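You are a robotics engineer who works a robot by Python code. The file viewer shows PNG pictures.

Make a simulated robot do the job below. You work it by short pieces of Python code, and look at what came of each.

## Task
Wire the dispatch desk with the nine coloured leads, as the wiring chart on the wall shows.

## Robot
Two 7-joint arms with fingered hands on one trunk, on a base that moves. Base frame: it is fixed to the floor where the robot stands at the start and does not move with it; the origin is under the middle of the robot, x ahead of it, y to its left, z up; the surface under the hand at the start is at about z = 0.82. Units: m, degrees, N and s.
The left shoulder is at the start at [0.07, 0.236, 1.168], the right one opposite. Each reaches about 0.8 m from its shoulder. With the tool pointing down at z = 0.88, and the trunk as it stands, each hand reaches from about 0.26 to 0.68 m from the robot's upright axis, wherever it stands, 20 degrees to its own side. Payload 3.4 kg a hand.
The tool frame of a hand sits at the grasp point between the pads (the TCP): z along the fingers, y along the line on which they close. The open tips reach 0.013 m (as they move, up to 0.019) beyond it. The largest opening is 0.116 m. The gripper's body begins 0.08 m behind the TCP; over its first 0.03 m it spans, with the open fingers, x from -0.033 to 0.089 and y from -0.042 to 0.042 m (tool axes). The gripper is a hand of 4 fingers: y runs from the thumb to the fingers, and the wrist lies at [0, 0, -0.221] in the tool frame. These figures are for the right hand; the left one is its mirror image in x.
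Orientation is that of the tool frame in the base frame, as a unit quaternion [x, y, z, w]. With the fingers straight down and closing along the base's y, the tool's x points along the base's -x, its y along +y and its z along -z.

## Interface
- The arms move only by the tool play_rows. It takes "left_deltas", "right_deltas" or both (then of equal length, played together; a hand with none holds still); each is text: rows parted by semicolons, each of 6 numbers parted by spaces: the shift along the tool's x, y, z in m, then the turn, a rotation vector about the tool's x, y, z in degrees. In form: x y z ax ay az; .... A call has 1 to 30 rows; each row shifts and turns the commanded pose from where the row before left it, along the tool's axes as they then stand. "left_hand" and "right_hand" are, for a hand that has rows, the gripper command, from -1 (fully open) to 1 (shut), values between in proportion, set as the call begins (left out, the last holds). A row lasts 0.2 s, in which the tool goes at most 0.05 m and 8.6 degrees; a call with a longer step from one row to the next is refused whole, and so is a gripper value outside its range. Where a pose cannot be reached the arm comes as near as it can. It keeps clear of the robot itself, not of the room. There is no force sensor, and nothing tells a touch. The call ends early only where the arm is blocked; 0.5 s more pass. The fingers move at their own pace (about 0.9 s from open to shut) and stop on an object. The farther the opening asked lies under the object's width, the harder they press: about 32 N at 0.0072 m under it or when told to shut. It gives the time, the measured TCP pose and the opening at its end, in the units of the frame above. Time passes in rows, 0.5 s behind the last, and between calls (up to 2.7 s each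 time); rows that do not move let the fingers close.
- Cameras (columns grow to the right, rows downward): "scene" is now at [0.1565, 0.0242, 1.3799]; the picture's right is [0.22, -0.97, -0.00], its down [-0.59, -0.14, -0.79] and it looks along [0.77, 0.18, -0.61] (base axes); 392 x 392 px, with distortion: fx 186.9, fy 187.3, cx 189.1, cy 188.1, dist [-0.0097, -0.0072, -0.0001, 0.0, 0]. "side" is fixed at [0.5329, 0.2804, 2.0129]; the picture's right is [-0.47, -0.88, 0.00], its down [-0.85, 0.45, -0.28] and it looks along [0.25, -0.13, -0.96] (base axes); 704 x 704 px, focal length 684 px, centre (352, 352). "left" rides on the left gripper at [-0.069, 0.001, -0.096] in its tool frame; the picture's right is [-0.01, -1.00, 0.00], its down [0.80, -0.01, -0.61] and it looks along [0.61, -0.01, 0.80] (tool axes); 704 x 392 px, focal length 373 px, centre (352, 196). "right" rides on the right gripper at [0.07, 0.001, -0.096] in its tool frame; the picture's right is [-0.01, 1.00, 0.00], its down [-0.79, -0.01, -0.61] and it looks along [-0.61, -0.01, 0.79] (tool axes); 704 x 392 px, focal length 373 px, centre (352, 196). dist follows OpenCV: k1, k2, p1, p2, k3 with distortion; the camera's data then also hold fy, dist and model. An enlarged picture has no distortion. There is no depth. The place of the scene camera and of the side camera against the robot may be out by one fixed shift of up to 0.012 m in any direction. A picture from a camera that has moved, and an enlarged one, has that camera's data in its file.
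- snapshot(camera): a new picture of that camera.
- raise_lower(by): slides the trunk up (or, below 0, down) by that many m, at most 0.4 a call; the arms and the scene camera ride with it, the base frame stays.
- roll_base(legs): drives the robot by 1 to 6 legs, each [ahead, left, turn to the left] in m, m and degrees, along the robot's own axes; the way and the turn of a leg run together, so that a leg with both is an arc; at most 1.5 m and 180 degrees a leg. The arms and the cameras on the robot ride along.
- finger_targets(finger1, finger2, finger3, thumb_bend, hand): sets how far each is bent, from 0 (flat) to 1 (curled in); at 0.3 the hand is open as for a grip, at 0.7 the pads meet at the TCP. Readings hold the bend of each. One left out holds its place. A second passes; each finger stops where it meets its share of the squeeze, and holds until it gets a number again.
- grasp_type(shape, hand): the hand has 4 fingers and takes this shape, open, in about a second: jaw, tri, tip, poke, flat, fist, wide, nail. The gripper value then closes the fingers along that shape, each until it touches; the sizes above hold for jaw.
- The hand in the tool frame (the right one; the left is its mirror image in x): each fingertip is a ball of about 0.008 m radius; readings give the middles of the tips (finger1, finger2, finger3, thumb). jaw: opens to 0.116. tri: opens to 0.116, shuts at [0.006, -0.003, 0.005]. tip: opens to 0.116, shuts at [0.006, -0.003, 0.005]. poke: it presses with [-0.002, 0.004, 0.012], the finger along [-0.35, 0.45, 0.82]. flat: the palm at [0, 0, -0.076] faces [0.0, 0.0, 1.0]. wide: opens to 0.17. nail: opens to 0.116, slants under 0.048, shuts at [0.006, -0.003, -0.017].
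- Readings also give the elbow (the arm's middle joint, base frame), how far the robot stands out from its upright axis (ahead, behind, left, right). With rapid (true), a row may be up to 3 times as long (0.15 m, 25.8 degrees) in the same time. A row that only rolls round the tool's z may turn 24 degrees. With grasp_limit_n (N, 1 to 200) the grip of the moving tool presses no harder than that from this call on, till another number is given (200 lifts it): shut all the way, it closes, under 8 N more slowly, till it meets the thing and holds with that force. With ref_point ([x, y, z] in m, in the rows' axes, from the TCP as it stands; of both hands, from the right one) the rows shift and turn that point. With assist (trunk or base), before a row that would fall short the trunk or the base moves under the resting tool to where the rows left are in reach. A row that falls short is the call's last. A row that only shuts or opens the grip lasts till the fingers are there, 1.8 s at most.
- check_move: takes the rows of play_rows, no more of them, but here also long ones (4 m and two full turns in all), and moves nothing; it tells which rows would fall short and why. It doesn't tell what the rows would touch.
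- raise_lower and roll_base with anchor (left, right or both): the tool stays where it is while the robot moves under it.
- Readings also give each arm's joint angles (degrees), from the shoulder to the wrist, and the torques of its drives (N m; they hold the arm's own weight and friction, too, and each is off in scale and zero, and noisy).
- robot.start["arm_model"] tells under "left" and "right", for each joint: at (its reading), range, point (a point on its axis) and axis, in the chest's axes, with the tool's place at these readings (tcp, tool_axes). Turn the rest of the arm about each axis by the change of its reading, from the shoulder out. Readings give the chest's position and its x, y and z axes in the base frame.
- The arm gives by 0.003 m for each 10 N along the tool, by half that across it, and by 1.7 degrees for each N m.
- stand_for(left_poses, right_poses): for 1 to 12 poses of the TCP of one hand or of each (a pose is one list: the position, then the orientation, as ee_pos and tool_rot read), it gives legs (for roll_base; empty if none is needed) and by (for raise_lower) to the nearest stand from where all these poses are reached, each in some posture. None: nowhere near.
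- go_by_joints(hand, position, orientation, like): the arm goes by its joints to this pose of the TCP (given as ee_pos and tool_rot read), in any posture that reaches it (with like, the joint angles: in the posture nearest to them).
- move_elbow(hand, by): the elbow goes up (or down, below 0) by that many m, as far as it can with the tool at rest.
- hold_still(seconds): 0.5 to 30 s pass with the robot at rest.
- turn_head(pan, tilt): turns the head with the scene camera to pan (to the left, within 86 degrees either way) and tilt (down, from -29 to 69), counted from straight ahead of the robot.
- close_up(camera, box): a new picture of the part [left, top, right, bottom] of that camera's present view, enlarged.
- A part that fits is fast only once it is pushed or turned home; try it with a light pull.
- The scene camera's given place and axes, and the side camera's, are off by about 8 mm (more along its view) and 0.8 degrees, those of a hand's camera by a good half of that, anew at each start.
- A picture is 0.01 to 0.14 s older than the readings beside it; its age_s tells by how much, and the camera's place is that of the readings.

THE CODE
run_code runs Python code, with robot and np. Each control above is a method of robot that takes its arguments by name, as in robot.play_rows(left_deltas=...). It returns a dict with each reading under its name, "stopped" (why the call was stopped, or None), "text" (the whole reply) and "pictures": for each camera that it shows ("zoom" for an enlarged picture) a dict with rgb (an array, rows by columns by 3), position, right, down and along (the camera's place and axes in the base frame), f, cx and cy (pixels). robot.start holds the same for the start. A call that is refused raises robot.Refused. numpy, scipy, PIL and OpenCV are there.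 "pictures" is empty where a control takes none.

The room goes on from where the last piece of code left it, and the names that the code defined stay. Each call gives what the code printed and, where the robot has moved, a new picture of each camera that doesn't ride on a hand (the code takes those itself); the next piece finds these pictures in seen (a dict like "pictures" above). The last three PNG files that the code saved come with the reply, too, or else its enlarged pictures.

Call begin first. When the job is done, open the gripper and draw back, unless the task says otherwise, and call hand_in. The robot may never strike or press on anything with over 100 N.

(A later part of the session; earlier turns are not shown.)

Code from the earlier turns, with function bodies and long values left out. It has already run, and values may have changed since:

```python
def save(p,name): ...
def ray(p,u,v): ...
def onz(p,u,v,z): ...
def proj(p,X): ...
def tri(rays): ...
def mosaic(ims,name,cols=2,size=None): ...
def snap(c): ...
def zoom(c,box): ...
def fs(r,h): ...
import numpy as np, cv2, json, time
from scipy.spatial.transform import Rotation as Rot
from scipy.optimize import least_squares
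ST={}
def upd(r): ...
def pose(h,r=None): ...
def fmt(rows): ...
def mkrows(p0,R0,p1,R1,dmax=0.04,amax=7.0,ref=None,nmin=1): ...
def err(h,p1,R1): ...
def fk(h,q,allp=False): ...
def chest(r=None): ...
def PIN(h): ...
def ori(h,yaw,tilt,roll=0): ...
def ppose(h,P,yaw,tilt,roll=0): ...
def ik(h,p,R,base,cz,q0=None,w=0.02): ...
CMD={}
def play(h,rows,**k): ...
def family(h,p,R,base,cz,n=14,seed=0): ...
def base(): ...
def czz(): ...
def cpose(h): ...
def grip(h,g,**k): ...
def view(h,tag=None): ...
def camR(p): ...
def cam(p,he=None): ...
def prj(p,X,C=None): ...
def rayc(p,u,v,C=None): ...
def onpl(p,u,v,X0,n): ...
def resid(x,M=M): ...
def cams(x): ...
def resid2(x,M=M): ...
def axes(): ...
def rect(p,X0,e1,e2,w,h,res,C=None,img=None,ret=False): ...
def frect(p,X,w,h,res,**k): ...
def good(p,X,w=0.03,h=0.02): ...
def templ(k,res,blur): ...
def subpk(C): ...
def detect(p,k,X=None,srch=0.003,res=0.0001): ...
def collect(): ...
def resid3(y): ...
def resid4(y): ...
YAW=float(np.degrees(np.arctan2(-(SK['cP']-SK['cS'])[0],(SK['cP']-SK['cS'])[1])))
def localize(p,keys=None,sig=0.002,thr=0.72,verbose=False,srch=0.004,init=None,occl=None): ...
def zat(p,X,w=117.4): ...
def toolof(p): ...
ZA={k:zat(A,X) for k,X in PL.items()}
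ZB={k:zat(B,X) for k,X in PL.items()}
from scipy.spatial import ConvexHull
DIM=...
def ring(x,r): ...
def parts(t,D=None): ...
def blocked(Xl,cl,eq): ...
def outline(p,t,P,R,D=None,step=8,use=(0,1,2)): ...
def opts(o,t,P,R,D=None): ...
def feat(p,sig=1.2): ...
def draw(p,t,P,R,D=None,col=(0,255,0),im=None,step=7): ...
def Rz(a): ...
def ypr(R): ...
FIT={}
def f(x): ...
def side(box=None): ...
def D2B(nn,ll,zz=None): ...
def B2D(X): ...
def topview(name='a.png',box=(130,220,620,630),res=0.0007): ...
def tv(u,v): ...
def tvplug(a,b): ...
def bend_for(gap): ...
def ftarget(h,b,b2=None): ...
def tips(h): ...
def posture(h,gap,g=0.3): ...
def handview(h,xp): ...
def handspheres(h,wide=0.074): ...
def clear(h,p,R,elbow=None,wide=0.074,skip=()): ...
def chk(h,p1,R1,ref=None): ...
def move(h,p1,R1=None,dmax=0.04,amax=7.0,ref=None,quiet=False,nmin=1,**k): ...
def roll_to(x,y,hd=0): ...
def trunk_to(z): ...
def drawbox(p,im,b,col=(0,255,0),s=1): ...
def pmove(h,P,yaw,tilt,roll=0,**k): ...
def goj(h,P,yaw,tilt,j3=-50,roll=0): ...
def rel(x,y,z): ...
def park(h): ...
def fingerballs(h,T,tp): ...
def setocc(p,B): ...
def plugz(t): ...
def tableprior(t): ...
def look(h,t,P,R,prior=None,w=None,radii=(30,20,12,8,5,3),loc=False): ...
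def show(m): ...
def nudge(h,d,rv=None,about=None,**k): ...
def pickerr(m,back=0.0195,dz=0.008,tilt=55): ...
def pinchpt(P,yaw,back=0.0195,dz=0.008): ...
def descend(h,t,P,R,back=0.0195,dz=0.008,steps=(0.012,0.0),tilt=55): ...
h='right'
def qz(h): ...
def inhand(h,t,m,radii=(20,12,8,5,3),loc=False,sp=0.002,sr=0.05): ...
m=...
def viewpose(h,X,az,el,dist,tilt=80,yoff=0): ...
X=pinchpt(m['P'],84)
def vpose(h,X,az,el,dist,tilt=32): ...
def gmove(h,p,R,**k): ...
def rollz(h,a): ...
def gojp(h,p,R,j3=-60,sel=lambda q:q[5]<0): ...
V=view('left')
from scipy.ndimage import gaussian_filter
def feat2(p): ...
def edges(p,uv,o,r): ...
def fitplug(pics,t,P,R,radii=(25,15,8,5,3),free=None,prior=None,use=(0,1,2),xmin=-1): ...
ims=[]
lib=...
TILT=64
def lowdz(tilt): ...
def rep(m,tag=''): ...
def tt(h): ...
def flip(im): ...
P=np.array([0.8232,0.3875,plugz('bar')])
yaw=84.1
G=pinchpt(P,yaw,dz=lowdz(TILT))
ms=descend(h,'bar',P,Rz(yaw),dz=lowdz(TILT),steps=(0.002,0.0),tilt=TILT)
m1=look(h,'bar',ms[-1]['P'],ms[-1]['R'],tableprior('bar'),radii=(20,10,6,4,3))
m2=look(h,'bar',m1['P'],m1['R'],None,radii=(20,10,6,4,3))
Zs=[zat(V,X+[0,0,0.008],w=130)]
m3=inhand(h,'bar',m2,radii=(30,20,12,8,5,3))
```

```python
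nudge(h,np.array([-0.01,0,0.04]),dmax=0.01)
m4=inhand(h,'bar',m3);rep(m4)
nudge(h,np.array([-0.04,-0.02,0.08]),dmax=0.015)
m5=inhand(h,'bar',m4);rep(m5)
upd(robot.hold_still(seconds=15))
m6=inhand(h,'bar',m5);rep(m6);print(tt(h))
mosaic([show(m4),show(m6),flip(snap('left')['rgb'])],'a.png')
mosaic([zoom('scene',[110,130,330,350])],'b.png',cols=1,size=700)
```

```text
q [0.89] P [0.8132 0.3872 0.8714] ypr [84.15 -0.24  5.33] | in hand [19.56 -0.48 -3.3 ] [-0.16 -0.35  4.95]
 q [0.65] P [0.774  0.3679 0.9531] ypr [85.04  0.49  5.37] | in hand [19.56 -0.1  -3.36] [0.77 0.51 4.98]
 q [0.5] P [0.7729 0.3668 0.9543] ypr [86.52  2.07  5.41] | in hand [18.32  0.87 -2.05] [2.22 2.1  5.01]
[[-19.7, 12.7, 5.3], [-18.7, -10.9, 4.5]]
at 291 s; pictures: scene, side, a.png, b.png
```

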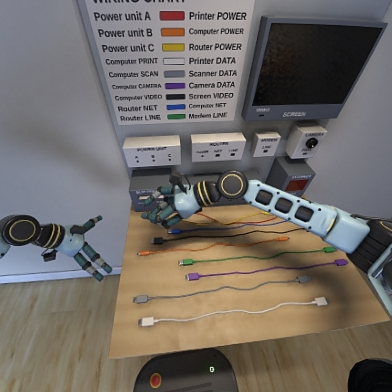

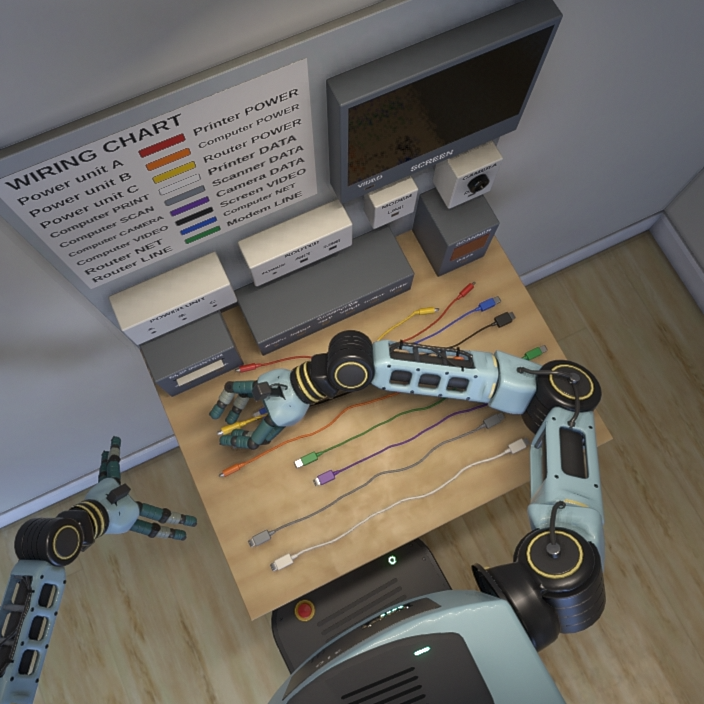

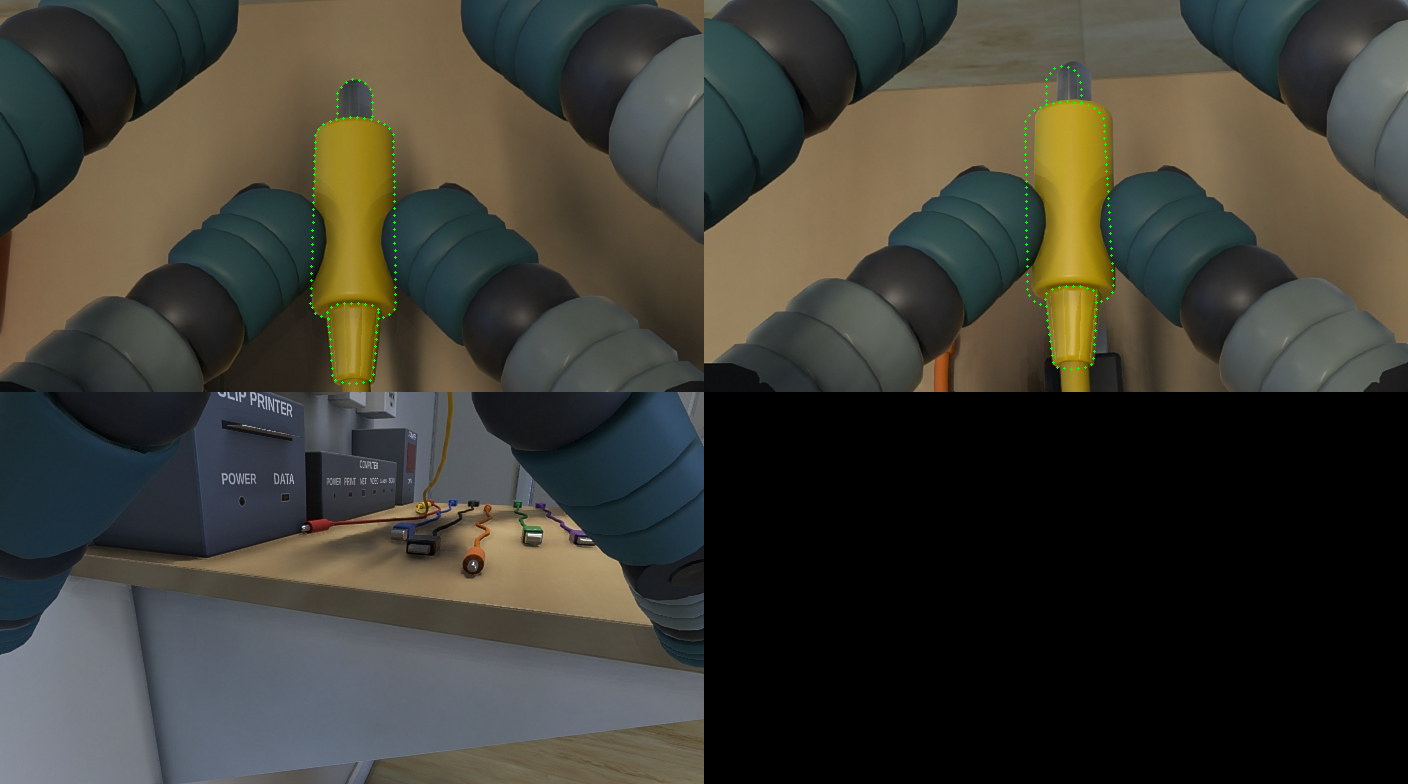

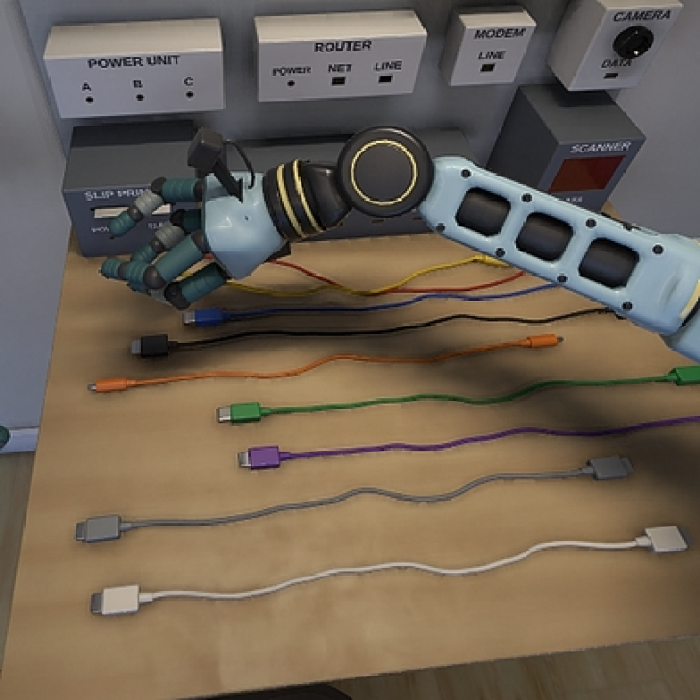

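```python
def dbg(p,t,P,R,r):
    o=outline(p,t,P,R,None,step=4);X=opts(o,t,P,R);uv=prj(p,X);oc=p['occ'](X) if 'occ' in p else np.zeros(len(X),bool)
    im=p['rgb'].copy()
    for u,v in uv[oc]: cv2.circle(im,(int(u),int(v)),1,(255,0,255),-1)
    o=o[~oc];uv=uv[~oc];dd,w=edges(p,uv,o,r)
    for (u,v),(a,b),ww in zip(uv,uv+dd[:,None]*o[:,3:5],w):
        cv2.circle(im,(int(u),int(v)),1,(0,255,0),-1)
        if ww>0.1: cv2.circle(im,(int(round(a)),int(round(b))),1,(255,0,0),-1)
    return im
T=m6['T'];P0=T[0]+T[1]@m4['Pt'];R0=T[1]@m4['Rt']
mosaic([dbg(m6['Z'],'bar',m6['P'],m6['R'],20),dbg(m6['Z'],'bar',m6['P'],m6['R'],8),dbg(m6['Z'],'bar',P0,R0,12),dbg(m5['Z'],'bar',m5['P'],m5['R'],12)],'a.png')
print(m6['Z']['rgb'][140,320:420:4])
```

```text
[[124 106  77]
 [123 105  77]
 [124 104  77]
 [152 134  51]
 [163 143  45]
 [173 151  51]
 [178 154  47]
 [184 158  45]
 [185 158  42]
 [188 159  41]
 [190 160  43]
 [189 161  45]
 [191 160  46]
 [187 157  40]
 [184 153  32]
 [180 150  26]
 [174 145  22]
 [170 142  22]
 [165 137  23]
 [156 130  23]
 [146 120  23]
 [129 108  29]
 [104  89  50]
 [128 108  79]
 [129 110  80]]
at 291 s; pictures: a.png
```

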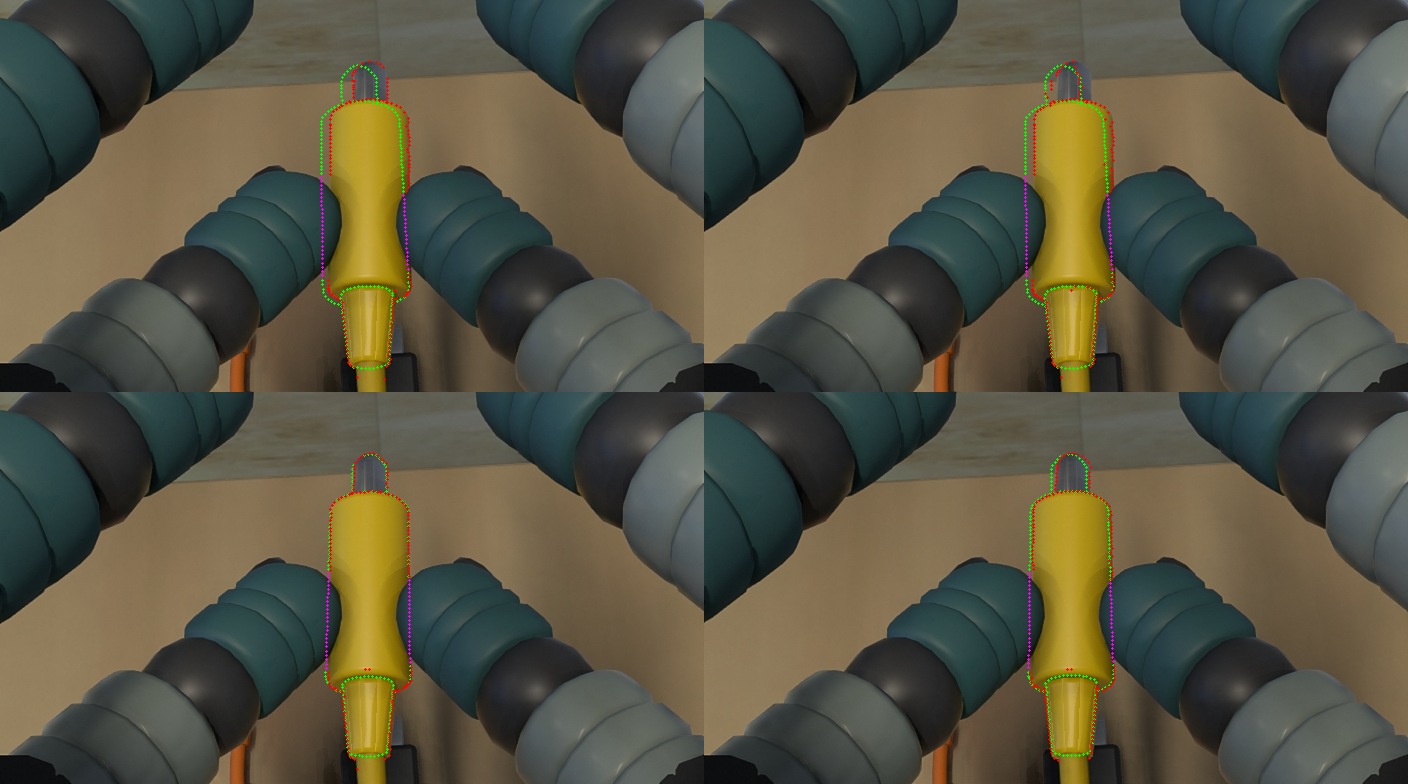

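```python
for off in ([0,0,0],[-0.0013,0,0],[0.002,0.001,0.001]):
    P,R,D,q=fitplug([m6['Z']],'bar',P0+off,R0,radii=(20,12,8,5,3));print(off,(P-P0)*1000,ypr(R),q)
src=open('lib18.py').read()
old=src[src.index("        def f(x,raw=False):"):]
new='''        def f(x):
            P2,R2,D2=unpack(x);A=np.vstack(parts(t,D2))
            E=[np.sum((prj(p,P2+(A[o[:,0].astype(int)]*(1-o[:,2:3])+A[o[:,1].astype(int)]*o[:,2:3])@R2.T,C)-m)*o[:,3:5],1) for p,o,m,w,C in data]
            return np.concatenate(E),np.r_[x[:3]/0.01,x[3:6]*30/0.2,x[6:]/0.003,prior(P2,R2) if prior else []]
        N=6+len(free);x=np.zeros(N);e0,p0=f(x);JJ=[f(np.eye(N)[i]*1e-5) for i in range(N)]
        Je=np.array([(a-e0)/1e-5 for a,b in JJ]).T;Jp=np.array([(b-p0)/1e-5 for a,b in JJ]).T;w=np.concatenate([d_[3] for d_ in data])
        for it in range(12):
            s_=max(sc,rad*0.6**it);e=e0+Je@x;ww=0.5*w/(s_**2+e**2)
            x=-np.linalg.solve(Je.T@(Je*ww[:,None])+Jp.T@Jp,Je.T@(ww*e0)+Jp.T@p0)
        e=e0+Je@x;cs=np.cumsum([0]+[len(d_[3]) for d_ in data])
        q=[round(float(np.mean((np.abs(e[a:b])<1.5)*(w[a:b]>0.15))),2) for a,b in zip(cs[:-1],cs[1:])]
        P,R,D=unpack(x)
    return P,R,D,q
'''
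src=src.replace(old,new);open('lib18.py','w').write(src);exec(src)
for off in ([0,0,0],[-0.0013,0,0],[0.002,0.001,0.001],[-0.003,-0.002,0.002]):
    t0=time.time();P,R,D,q=fitplug([m6['Z']],'bar',P0+off,R0,radii=(30,20,12,8,5,3));print(off,(P-P0)*1000,ypr(R),q,time.time()-t0)
```

```text
[0, 0, 0] [-0.0076  0.0019  0.2962] [84.22 -1.04 14.99] [0.9]
[-0.0013, 0, 0] [0.0338 0.1227 0.075 ] [84.22 -1.29 24.95] [0.85]
[0.002, 0.001, 0.001] [0.0209 0.1014 0.1542] [84.22 -1.3  40.3 ] [0.89]
[0, 0, 0] [0.0468 0.1283 0.0579] [84.2  -1.33  8.13] [0.84] 0.05725836753845215
[-0.0013, 0, 0] [0.0433 0.1384 0.0449] [84.21 -1.35  8.62] [0.85] 0.05463838577270508
[0.002, 0.001, 0.001] [0.0531 0.1503 0.0269] [84.16 -1.38 18.55] [0.88] 0.054062843322753906
[-0.003, -0.002, 0.002] [ 0.0713  0.6215 -0.7281] [84.01 -1.42 -2.33] [0.84] 0.05527806282043457
at 291 s; pictures: none, as the robot has not moved
```

```python
lib=r'''
def look(h,t,P,R,prior=None,w=None,radii=(30,20,12,8,5,3),loc=False,inh=None,sp=0.003,sr=0.08,keys=None):
    A=view(h)
    if loc: localize(A,verbose=True,keys=keys)
    T=toolof(A)
    if inh is not None:
        P=T[0]+T[1]@inh['Pt'];R=T[1]@inh['Rt'];P0,R0=P,R
        def prior(P,Rr):
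            rv=Rot.from_matrix(R0.T@Rr).as_rotvec()
            return np.r_[(P-P0)/sp,rv[0]/(0.003 if t=='bar' else sr),rv[1:]/sr]
    c=cam(A)[0];X=P-R[:,0]*0.011
    Z=zat(A,X,w=w or max(117.4,0.058*373/np.linalg.norm(X-c)*704/392));setocc(Z,fingerballs(h,T,A['tips']))
    P,R,D,q=fitplug([Z],t,P,R,radii=radii,prior=prior)
    return dict(P=P,R=R,q=q,T=T,Z=Z,A=A,t=t,h=h,Pt=T[1].T@(P-T[0]),Rt=T[1].T@R)
def inhand(h,t,m,**k): return look(h,t,None,None,inh=m,**k)
def pin(h): p,R=pose(h);return p+R@PIN(h)
'''
open('lib20.py','w').write(lib); exec(lib)
p,R=pose('left');gmove('left',p+[0,0.05,0.08],R);gmove('left',p+[-0.05,0.16,0.17],R)
trunk_to(1.26);roll_to(0.30,0.17);trunk_to(1.40);roll_to(0.27,0.0)
print(pin(h))
nudge(h,np.array([0,0,0.08]),dmax=0.015,quiet=False)
nudge(h,np.array([0,0,0.075]),dmax=0.01,quiet=False)
m7=inhand(h,'bar',m4);rep(m7)
upd(robot.turn_head(pan=0,tilt=48))
mosaic([show(m7)],'a.png',cols=1)
mosaic([zoom('scene',[60,40,340,320])],'b.png',cols=1,size=700)
```

```text
left err mm [-1.   0.2 -0.2] deg [0. 0. 0.] q [42, 75, -51, 107, 104, -61, -142] elbow [0.45 0.81 1.12]
left err mm [0.  0.7 0.6] deg [ 0.   0.1 -0.1] q [42, 98, -46, 106, 129, -70, -160] elbow [0.38 0.82 1.21]
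base (0.3018, 0.1676, 0.3) None
base (0.2702, 0.0045, 0.3) None
[0.73   0.0383 1.1786]
right err mm [-0.2 -0.3  0. ] deg [-0.   0.   0.1] q [60, 42, -59, 111, 102, -48, 58] elbow [ 0.54 -0.4   1.3 ]
right err mm [ 0.1  0.1 -1.5] deg [0. 0. 0.] q [69, 41, -56, 110, 105, -54, 65] elbow [ 0.55 -0.39  1.34]
 q [0.84] P [0.7329 0.0581 1.3343] ypr [84.05 -9.43  5.4 ] | in hand [19.72 -0.56 -0.86] [-0.07 -9.49  4.95]
at 309 s; pictures: scene, side, a.png, b.png
```

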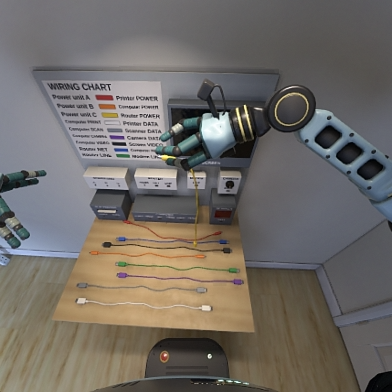

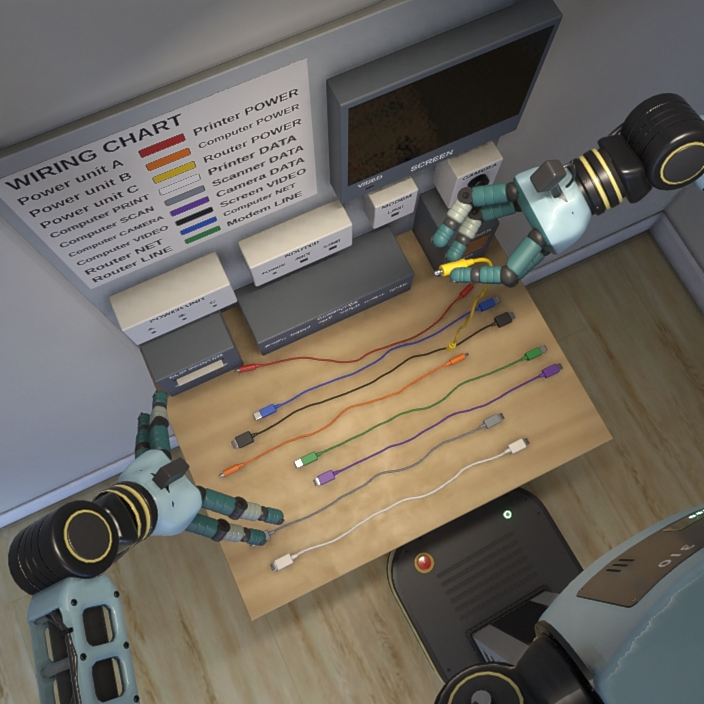

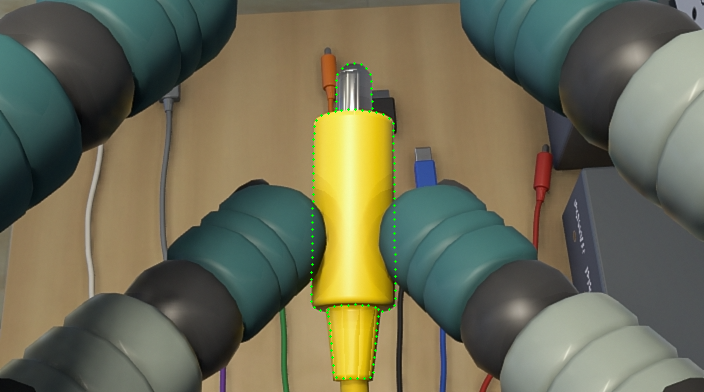

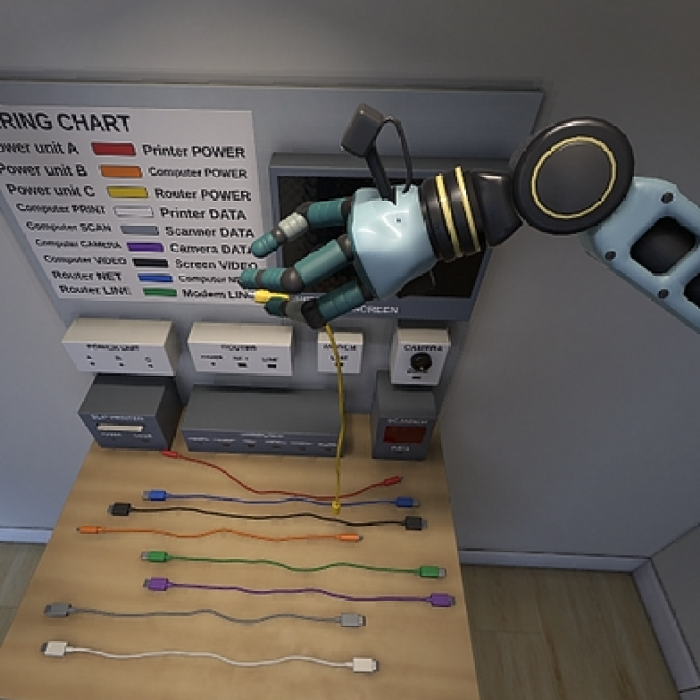

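```python
lib=r'''
def roll_to(x,y,hd=0,anchor=None):
    b=base();a=np.radians(b[2]);d=np.array([x-b[0],y-b[1]])
    legs=[[float(d[0]*np.cos(a)+d[1]*np.sin(a)),float(-d[0]*np.sin(a)+d[1]*np.cos(a)),0.0]]
    if abs(hd-b[2])>1.5: legs.append([0.,0.,float(hd-b[2])])
    r=upd(robot.roll_base(legs=legs,**({'anchor':anchor} if anchor else {})));CMD.clear();print('base',base(),r['stopped'])
    if r['stopped']: raise RuntimeError('base stopped')
    return r
def trunk_to(z,anchor=None):
    r=upd(robot.raise_lower(by=float(z-czz()),**({'anchor':anchor} if anchor else {})));CMD.clear()
    if r['stopped']: raise RuntimeError('trunk stopped '+str(r['stopped']))
    return r
def qq(h): return np.round(ST[h+'_joint angles']).astype(int).tolist()
'''
open('lib21.py','w').write(lib); exec(lib)
roll_to(0.10,-0.02)
pmove(h,D2B(0.568,-0.085,1.335),90+YAW,64,dmax=0.015)
trunk_to(1.24,anchor='right');print(pin(h),qq(h))
roll_to(0.11,0.08,anchor='right');print(pin(h),qq(h))
upd(robot.turn_head(pan=-20,tilt=45));upd(robot.hold_still(seconds=2))
S1=side([420,330,620,530]);S2=zoom('scene',[130,130,270,270]);save(S1,'a.png');save(S2,'b.png')
```

```text
base (0.0947, -0.0184, -0.1) None
right err mm [ 2.3  1.5 -1.2] deg [-0.2 -0.2  0. ] q [59, 57, -43, 107, 124, -66, 45] elbow [ 0.32 -0.47  1.33]
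[ 0.5615 -0.1114  1.3365] [86, 47, -43, 93, 127, -80, 60]
base (0.1112, 0.0767, 0.6) None
[ 0.5618 -0.1114  1.3361] [81, 58, -36, 90, 134, -90, 53]
at 326 s; pictures: scene, side, a.png, b.png
```

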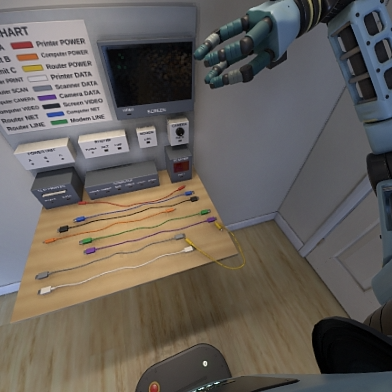

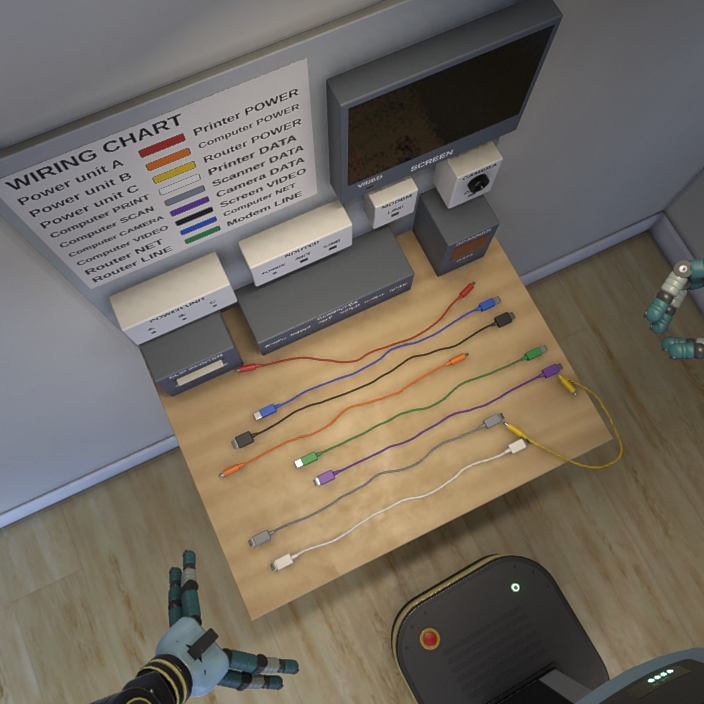

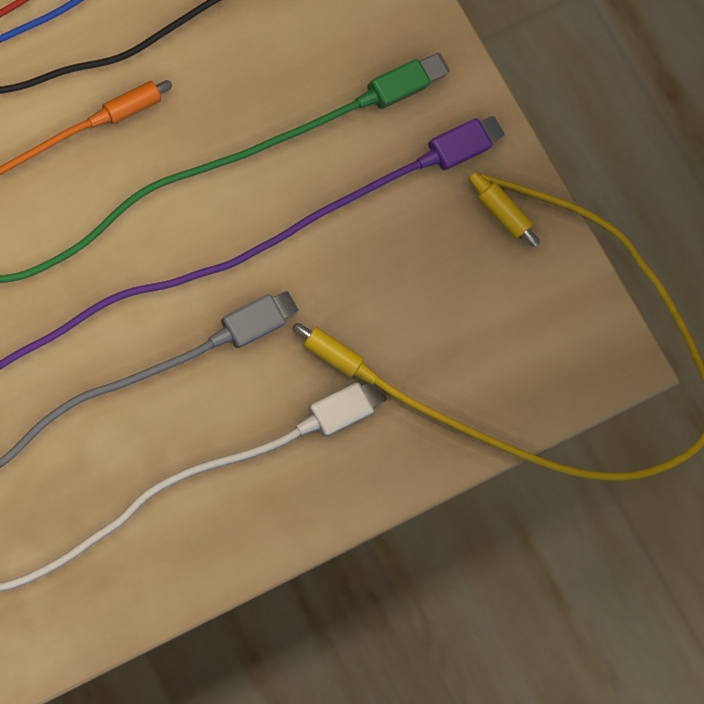

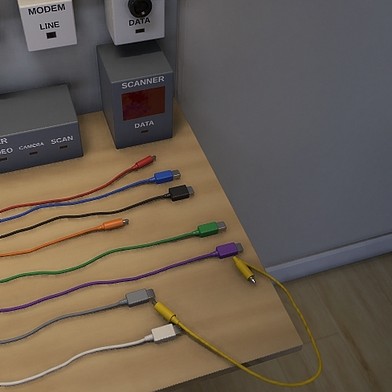

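```python
print(ST['text'])
mosaic([snap('right')],'b.png',cols=1)
topview(box=(150,220,660,660))
```

```text
clock: 324.7
left_ee_pos: [0.5254, 0.44, 1.0616]
left_tool_rot: [0.769, -0.559, 0.249, 0.183]
left_gripper_width: 0.1698
left_shape: wide
left_bend: [0.0, 0.0, 0.0, 0.0]
left_fingertips: [[-0.0194, 0.094, -0.014], [0.0197, 0.0944, -0.0139], [0.019, -0.0933, -0.0138], [-0.0192, -0.0951, -0.0133]]
left_joint angles: [38.7, 98.9, -43.0, 106.4, 129.4, -69.3, -160.2]
left_joint torques: [5.67, 7.74, 6.87, -0.58, 0.34, 0.16, 0.04]
left_elbow: [0.1788, 0.5886, 1.2689]
right_ee_pos: [0.5611, -0.1052, 1.3546]
right_tool_rot: [0.612, 0.587, 0.384, -0.365]
right_gripper_width: 0.0271
right_shape: fingers
right_bend: [0.61, 0.68, 0.68, 0.61]
right_fingertips: [[0.0188, 0.0218, 0.0053], [-0.0187, 0.0111, 0.0043], [-0.019, -0.0093, 0.0037], [0.0191, -0.0209, 0.0059]]
right_joint angles: [81.1, 57.4, -36.1, 89.8, 133.9, -90.1, 52.8]
right_joint torques: [10.22, 3.8, 5.53, 1.66, 0.2, 0.77, 0.13]
right_elbow: [0.3472, -0.3806, 1.2355]
trunk travel left (down, up): [-0.745, 0.195]
robot x, y, heading: [0.1112, 0.0766, 0.6]
stands out: [0.521, 0.263, 0.573, 0.529]
chest position: [0.113, 0.0765, 1.2378]
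chest axes: [[1.0, 0.0083, -0.0021], [-0.0083, 1.0, -0.0004], [0.0021, 0.0004, 1.0]]
head pan, tilt: [-20.1, 45.1]
at 327 s; pictures: b.png, a.png
```

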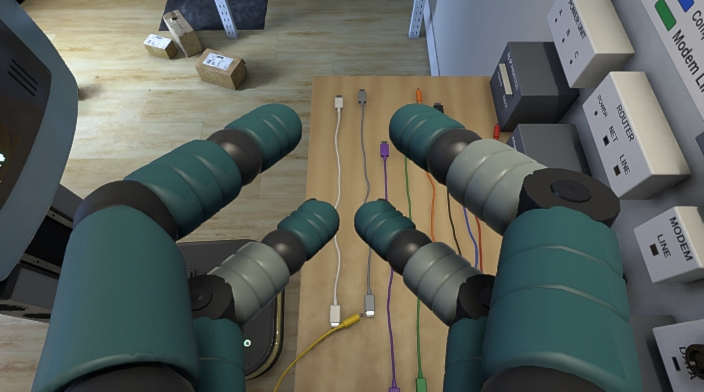

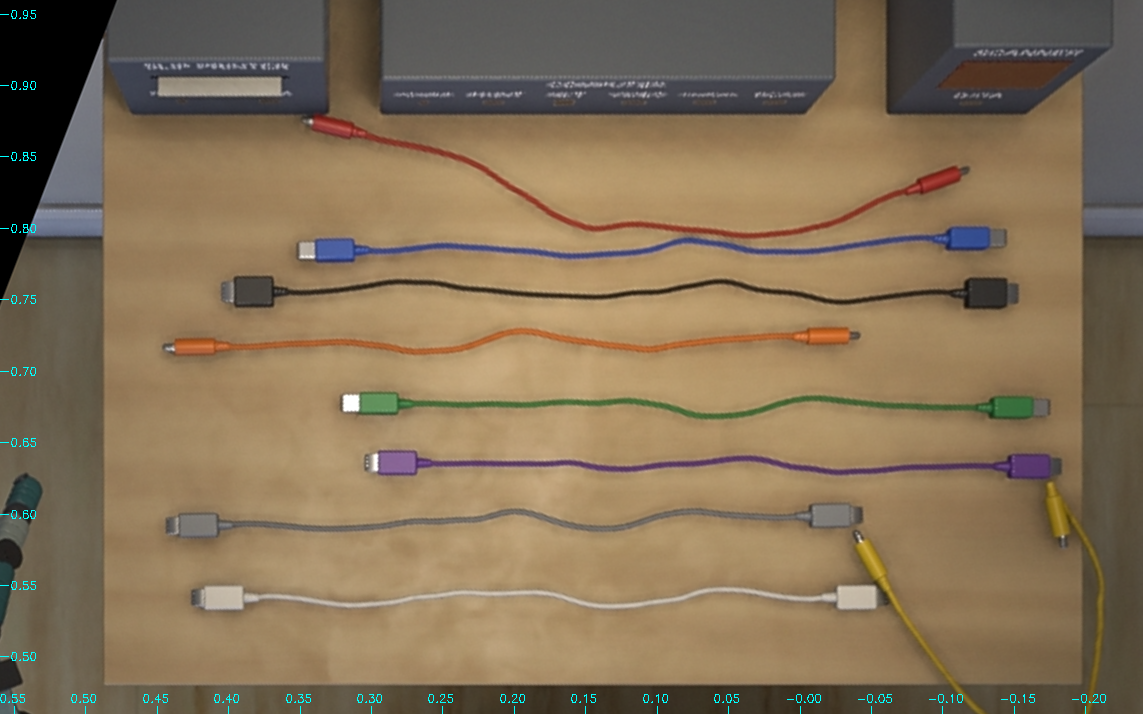

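```python
P,yaw=tvplug((862,541),(888,586));print(P,yaw)
roll_to(0.0,0.10)
posture(h,0.02)
G=pinchpt(P,yaw,back=0.009)
goj(h,G+[0,0,0.2],yaw,55,j3=-60)
pmove(h,G+[-0.0,0,0.05],yaw,55)
m=look(h,'bar',np.r_[P[:2],plugz('bar')],Rz(yaw),None,radii=(40,30,20,12,8,5,3),w=220);rep(m)
mosaic([m['A'],show(m)],'a.png',cols=1)
S1=side([530,350,610,430]);save(S1,'b.png')
```

```text
[ 0.5783 -0.0696  0.8239] 27.46099291712304
base (0.0001, 0.0983, 0.6) None
right tips [[19.2, 25.7, -16.4], [-18.9, 17.5, 4.6], [-18.4, -18.2, 5.3], [19.0, -26.1, -15.9]]
right goj None [51, 63, -58, 117, 48, -44, 122] [ 0.1  0.8 -0.8] [ 0.19 -0.37  1.16]
right err mm [ 1.6 -0.8  0.8] deg [-0.   0.1 -0.1] q [35, 55, -62, 103, 26, -28, 128] elbow [ 0.19 -0.34  1.1 ]
 q [0.74] P [ 0.5759 -0.0694  0.8323] ypr [ 25.78   9.71 -24.79] | in hand [ 14.14   0.58 -41.2 ] [ -1.63   0.73 -24.52]
at 338 s; pictures: scene, side, a.png, b.png
```

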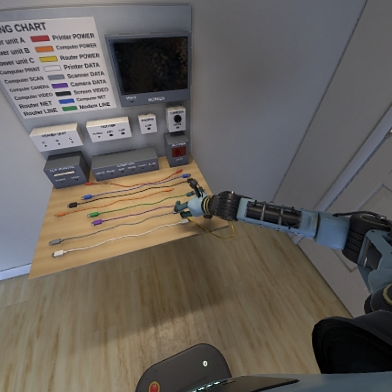

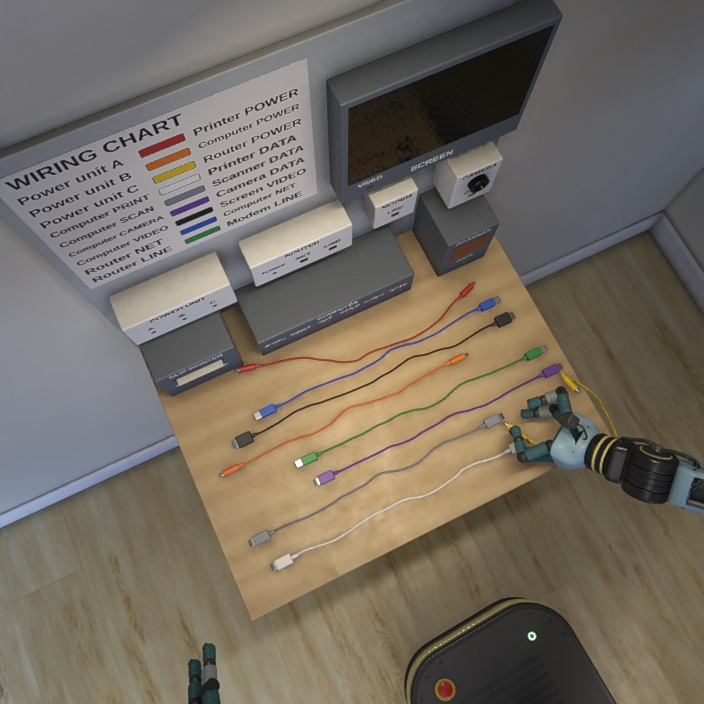

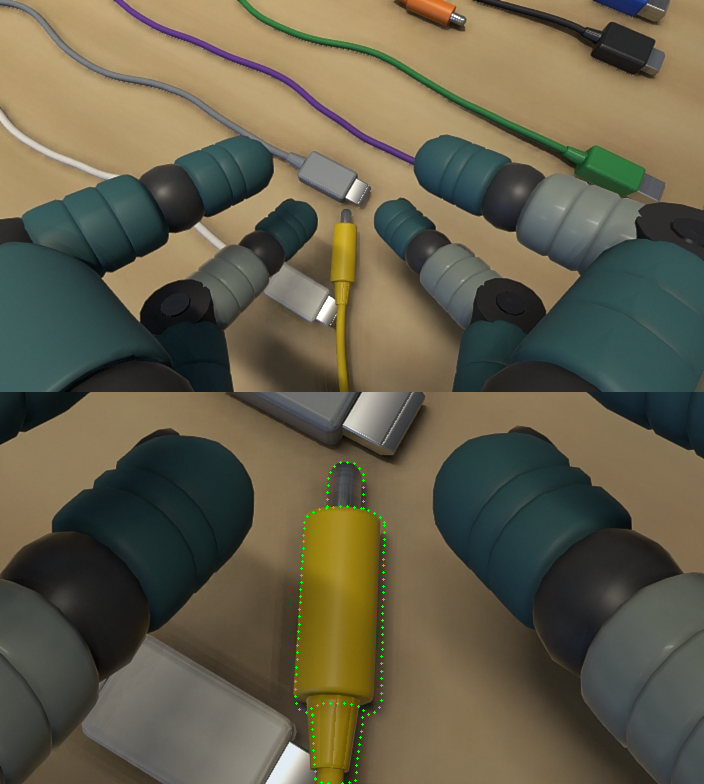

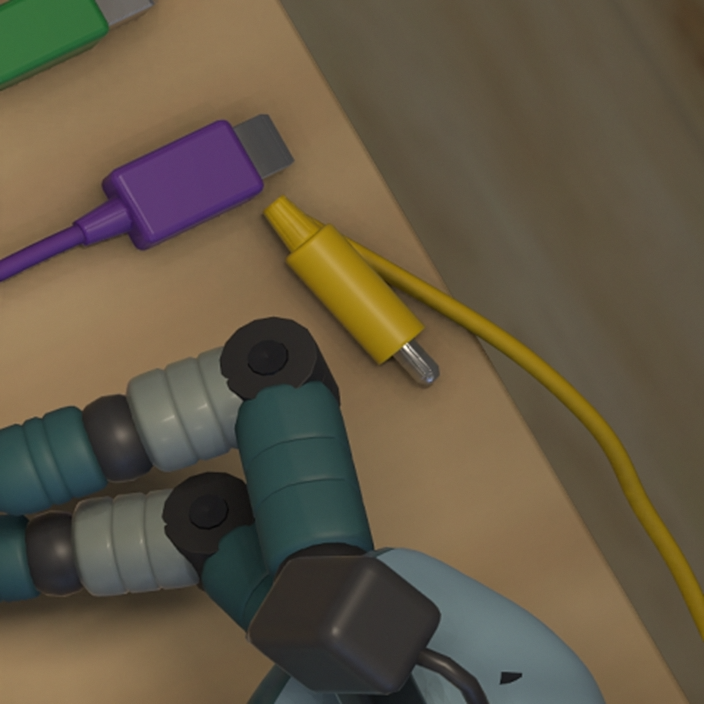

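```python
src=open('lib18.py').read()
src=src.replace("def edges(p,uv,o,r):","def edges(p,uv,o,r,core=None):")
src=src.replace("        Pf=np.clip(","""        if core is not None and grp[0]==0 and len(core)>10:
            K=np.clip(np.round(feat2(p)[core[:,1],core[:,0]]).astype(int),0,[39,39,19])
            h=np.zeros((40,40,20));np.add.at(h,tuple(K.T),1);hc=gaussian_filter(h,(1.0,1.0,1.2))/h.sum()
            hw=gaussian_filter(h,(2.5,2.5,2.5))/h.sum()
            H[0]=0.5*hc+0.5*H[0]*np.clip(hw/(0.02*hw.max()),0,1)+1e-6;H[1]=H[1]+2e-5
        Pf=np.clip(""")
src=src.replace("            dd,w=edges(p,uv,o,r)","""            gx,gy=np.meshgrid(np.linspace(-0.85,-0.15,20)*D[0]/1000,np.linspace(-0.27,0.27,9)*D[1]/1000)
            Xc=P+gx.reshape(-1,1)*R[:,0]+gy.reshape(-1,1)*(R[:,1] if t!='bar' else np.cross(R[:,0],(P-cam(p)[0])/np.linalg.norm(P-cam(p)[0])))
            if 'occ' in p: Xc=Xc[~p['occ'](Xc)]
            core=np.round(prj(p,Xc)).astype(int).reshape(-1,2);core=core[(core[:,0]>=0)&(core[:,0]<W)&(core[:,1]>=0)&(core[:,1]<H)]
            dd,w=edges(p,uv,o,r,core)""")
src=src.replace("x[3:6]*30/0.2,","x[3:6]*30/np.array([0.002 if t=='bar' else 0.2,0.2,0.2]),")
open('lib18.py','w').write(src);exec(src)
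for pr in (None,tableprior('bar')):
    P2,R2,D,q=fitplug([m['Z']],'bar',np.r_[P[:2],plugz('bar')],Rz(yaw),radii=(40,30,20,12,8,5,3),prior=pr);print(P2,ypr(R2),q)
ms=descend(h,'bar',P2,R2,back=0.009,dz=lowdz(58),steps=(0.012,0.003),tilt=58)
mosaic([show(x) for x in ms]+[ms[-1]['A']],'a.png')
```

```text
[ 0.5781 -0.0677  0.822 ] [24.73  6.27 -0.29] [0.83]
[ 0.5781 -0.0678  0.8239] [24.55  0.24 -0.01] [0.76]
 q [0.73] P [ 0.578  -0.0679  0.8242] ypr [24.58  0.27 -0.02] | in hand [ 18.02   0.88 -48.91] [-2.89 -8.71  0.45]
  pick err [  0.6   1.4 -47.4] [ 1.3 -2.7 -2.9]
 q [0.76] P [ 0.5789 -0.0684  0.8245] ypr [24.7   0.23 -0.02] | in hand [ 10.45   1.29 -15.52] [ 0.23 -6.18 -0.07]
  pick err [ -0.7   0.7 -12.9] [ 0.1 -0.4  0.2]
 q [0.74] P [ 0.5777 -0.0681  0.8252] ypr [24.71  0.25 -0.01] | in hand [ 9.06  0.67 -5.18] [ 0.23 -5.45  0.03]
  pick err [-0.6  0.  -2.4] [-0.1  0.3  0.2]
at 341 s; pictures: scene, side, a.png
```

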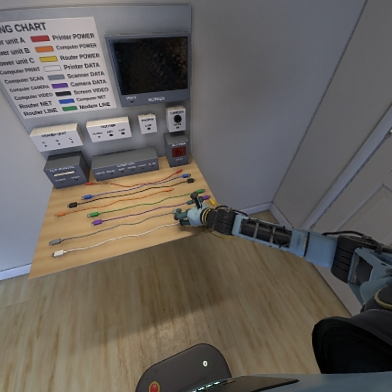

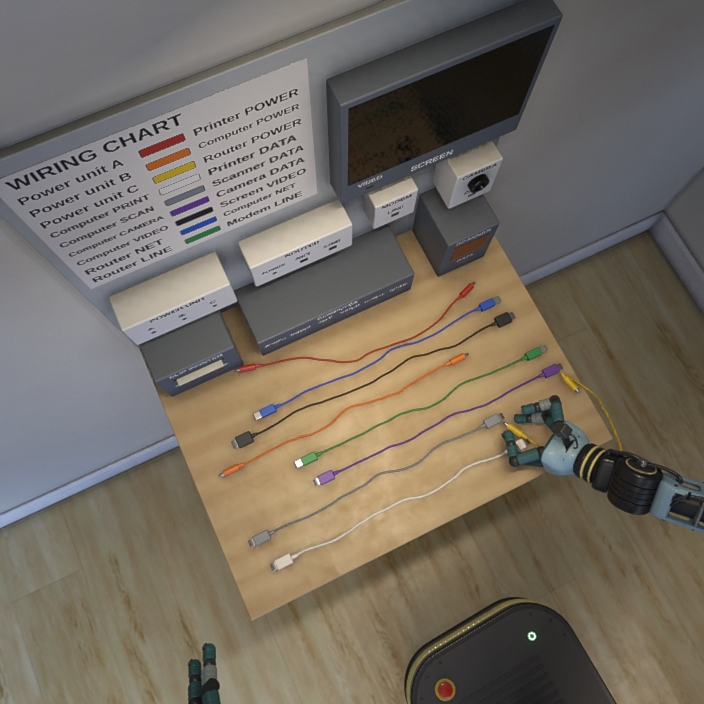

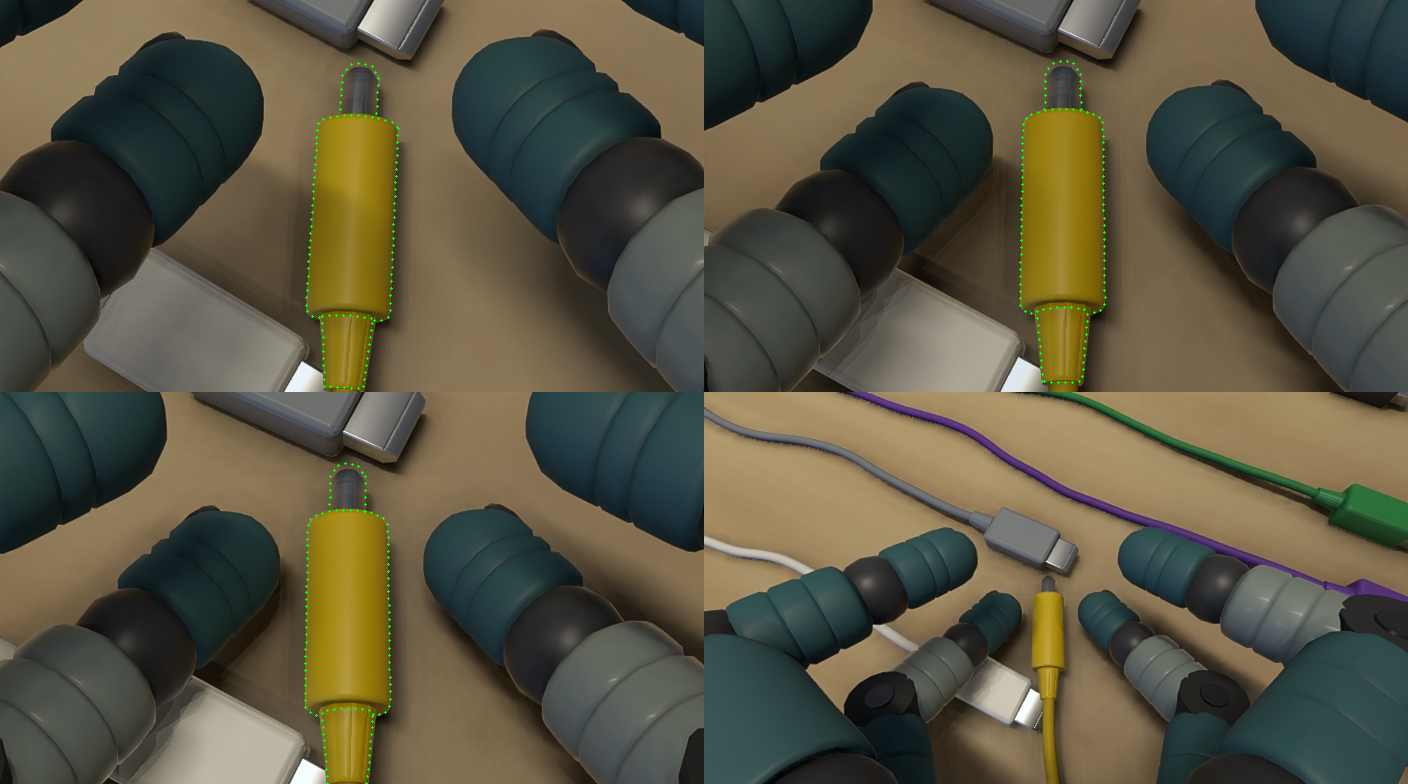

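```python
m=ms[-1];d,rv=pickerr(m,0.009,lowdz(58),58);nudge(h,d+[0,0,-0.0006],rv)
m1=look(h,'bar',m['P'],m['R'],tableprior('bar'),radii=(12,8,5,3));rep(m1)
ftarget(h,bend_for(0.0125));print(tt(h))
ftarget(h,0.70);print(tt(h))
m2=look(h,'bar',m1['P'],m1['R'],None,radii=(20,10,6,4,3));rep(m2);print(tt(h))
nudge(h,np.array([0,0,0.012]),dmax=0.004)
m3=inhand(h,'bar',m2);rep(m3);print(tt(h))
mosaic([show(m1),show(m2),show(m3)],'a.png')
```

```text
q [0.71] P [ 0.5788 -0.0675  0.8255] ypr [24.82  0.28 -0.01] | in hand [ 9.75 -0.17 -3.99] [-0.19 -5.51 -0.03]
[[-18.8, 15.9, 4.8], [-18.8, -22.9, 5.8]]
[[-19.2, 8.6, 5.5], [-18.5, -13.3, 6.4]]
 q [0.69] P [ 0.5766 -0.0676  0.8252] ypr [22.93 -3.32 -0.01] | in hand [ 9.43  2.13 -4.34] [-2.15 -9.06  0.22]
[[-19.2, 8.6, 5.5], [-18.5, -13.3, 6.4]]
 q [0.2] P [ 0.578  -0.0649  0.8335] ypr [25.79 -4.61 -0.14] | in hand [10.15  2.47 -7.63] [  0.78 -10.35  -0.29]
[[-19.5, 6.6, 4.0], [-19.2, -15.9, 7.8]]
at 347 s; pictures: scene, side, a.png
```

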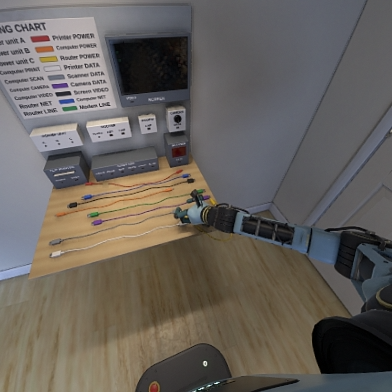

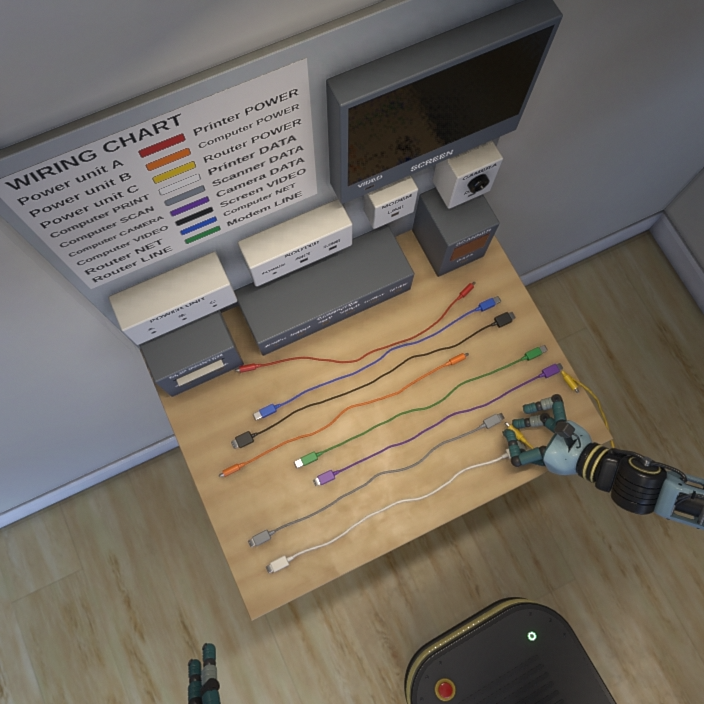

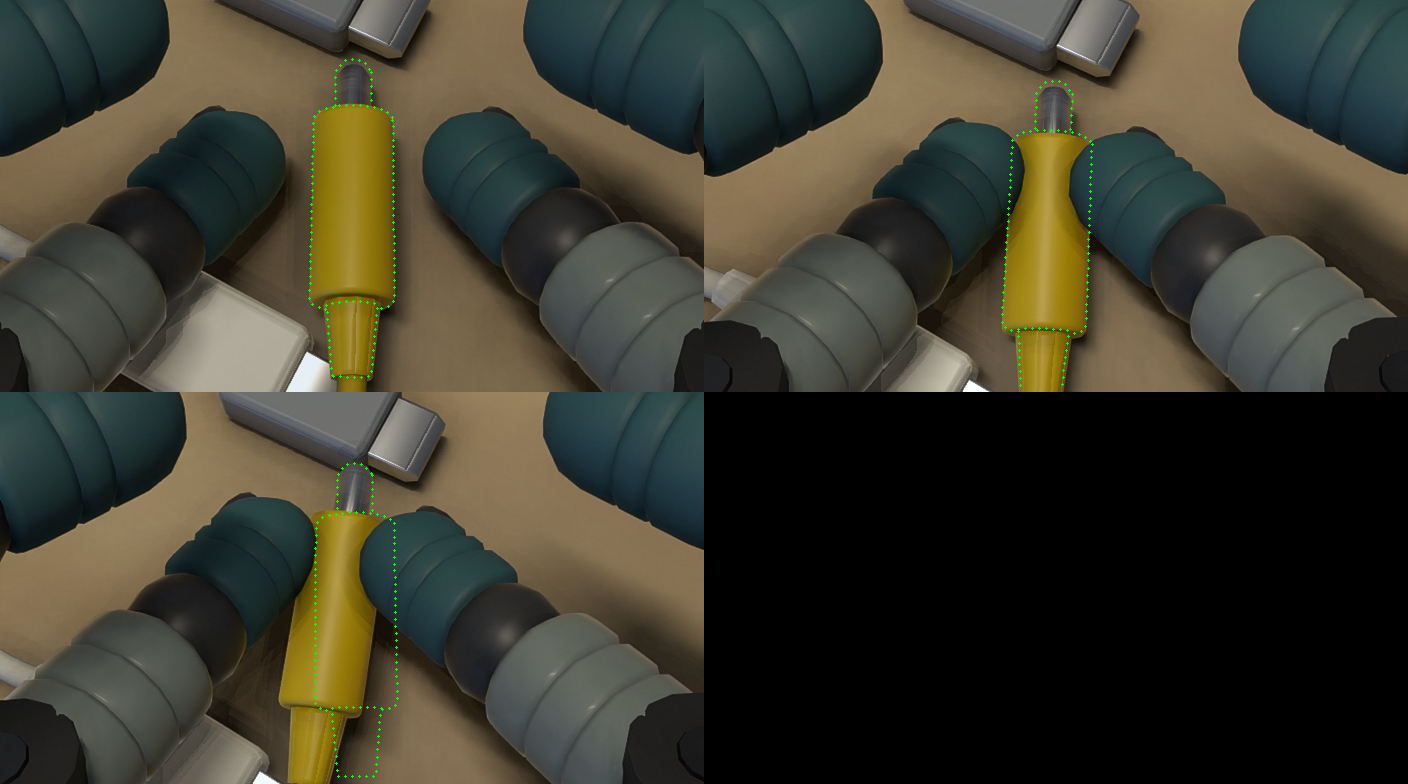

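```python
def qz(h): return zoom(h,[256,130,436,270])
ims=[];sd=[]
for nn,ll,zz,yw in [(0.59,-0.04,0.86,28),(0.61,0.0,0.865,40),(0.62,0.05,0.865,55)]:
    pmove(h,D2B(nn,ll,zz),yw,58,dmax=0.012,amax=4,quiet=True);print(tt(h),qq(h))
    ims.append(qz(h));sd.append(side([440,330,660,550]))
mosaic(ims,'a.png',cols=3,size=460);mosaic(sd,'b.png',cols=3,size=460)
```

```text
[[-19.5, 6.6, 4.0], [-19.2, -15.9, 7.8]] [35, 50, -62, 96, 22, -22, 129]
[[-18.4, 4.9, 4.0], [-19.2, -15.9, 7.8]] [58, 47, -88, 86, 50, -10, 110]
[[-17.8, 5.4, 2.7], [-19.2, -15.9, 7.8]] [90, 26, -140, 72, 61, 20, 128]
at 354 s; pictures: scene, side, a.png, b.png
```

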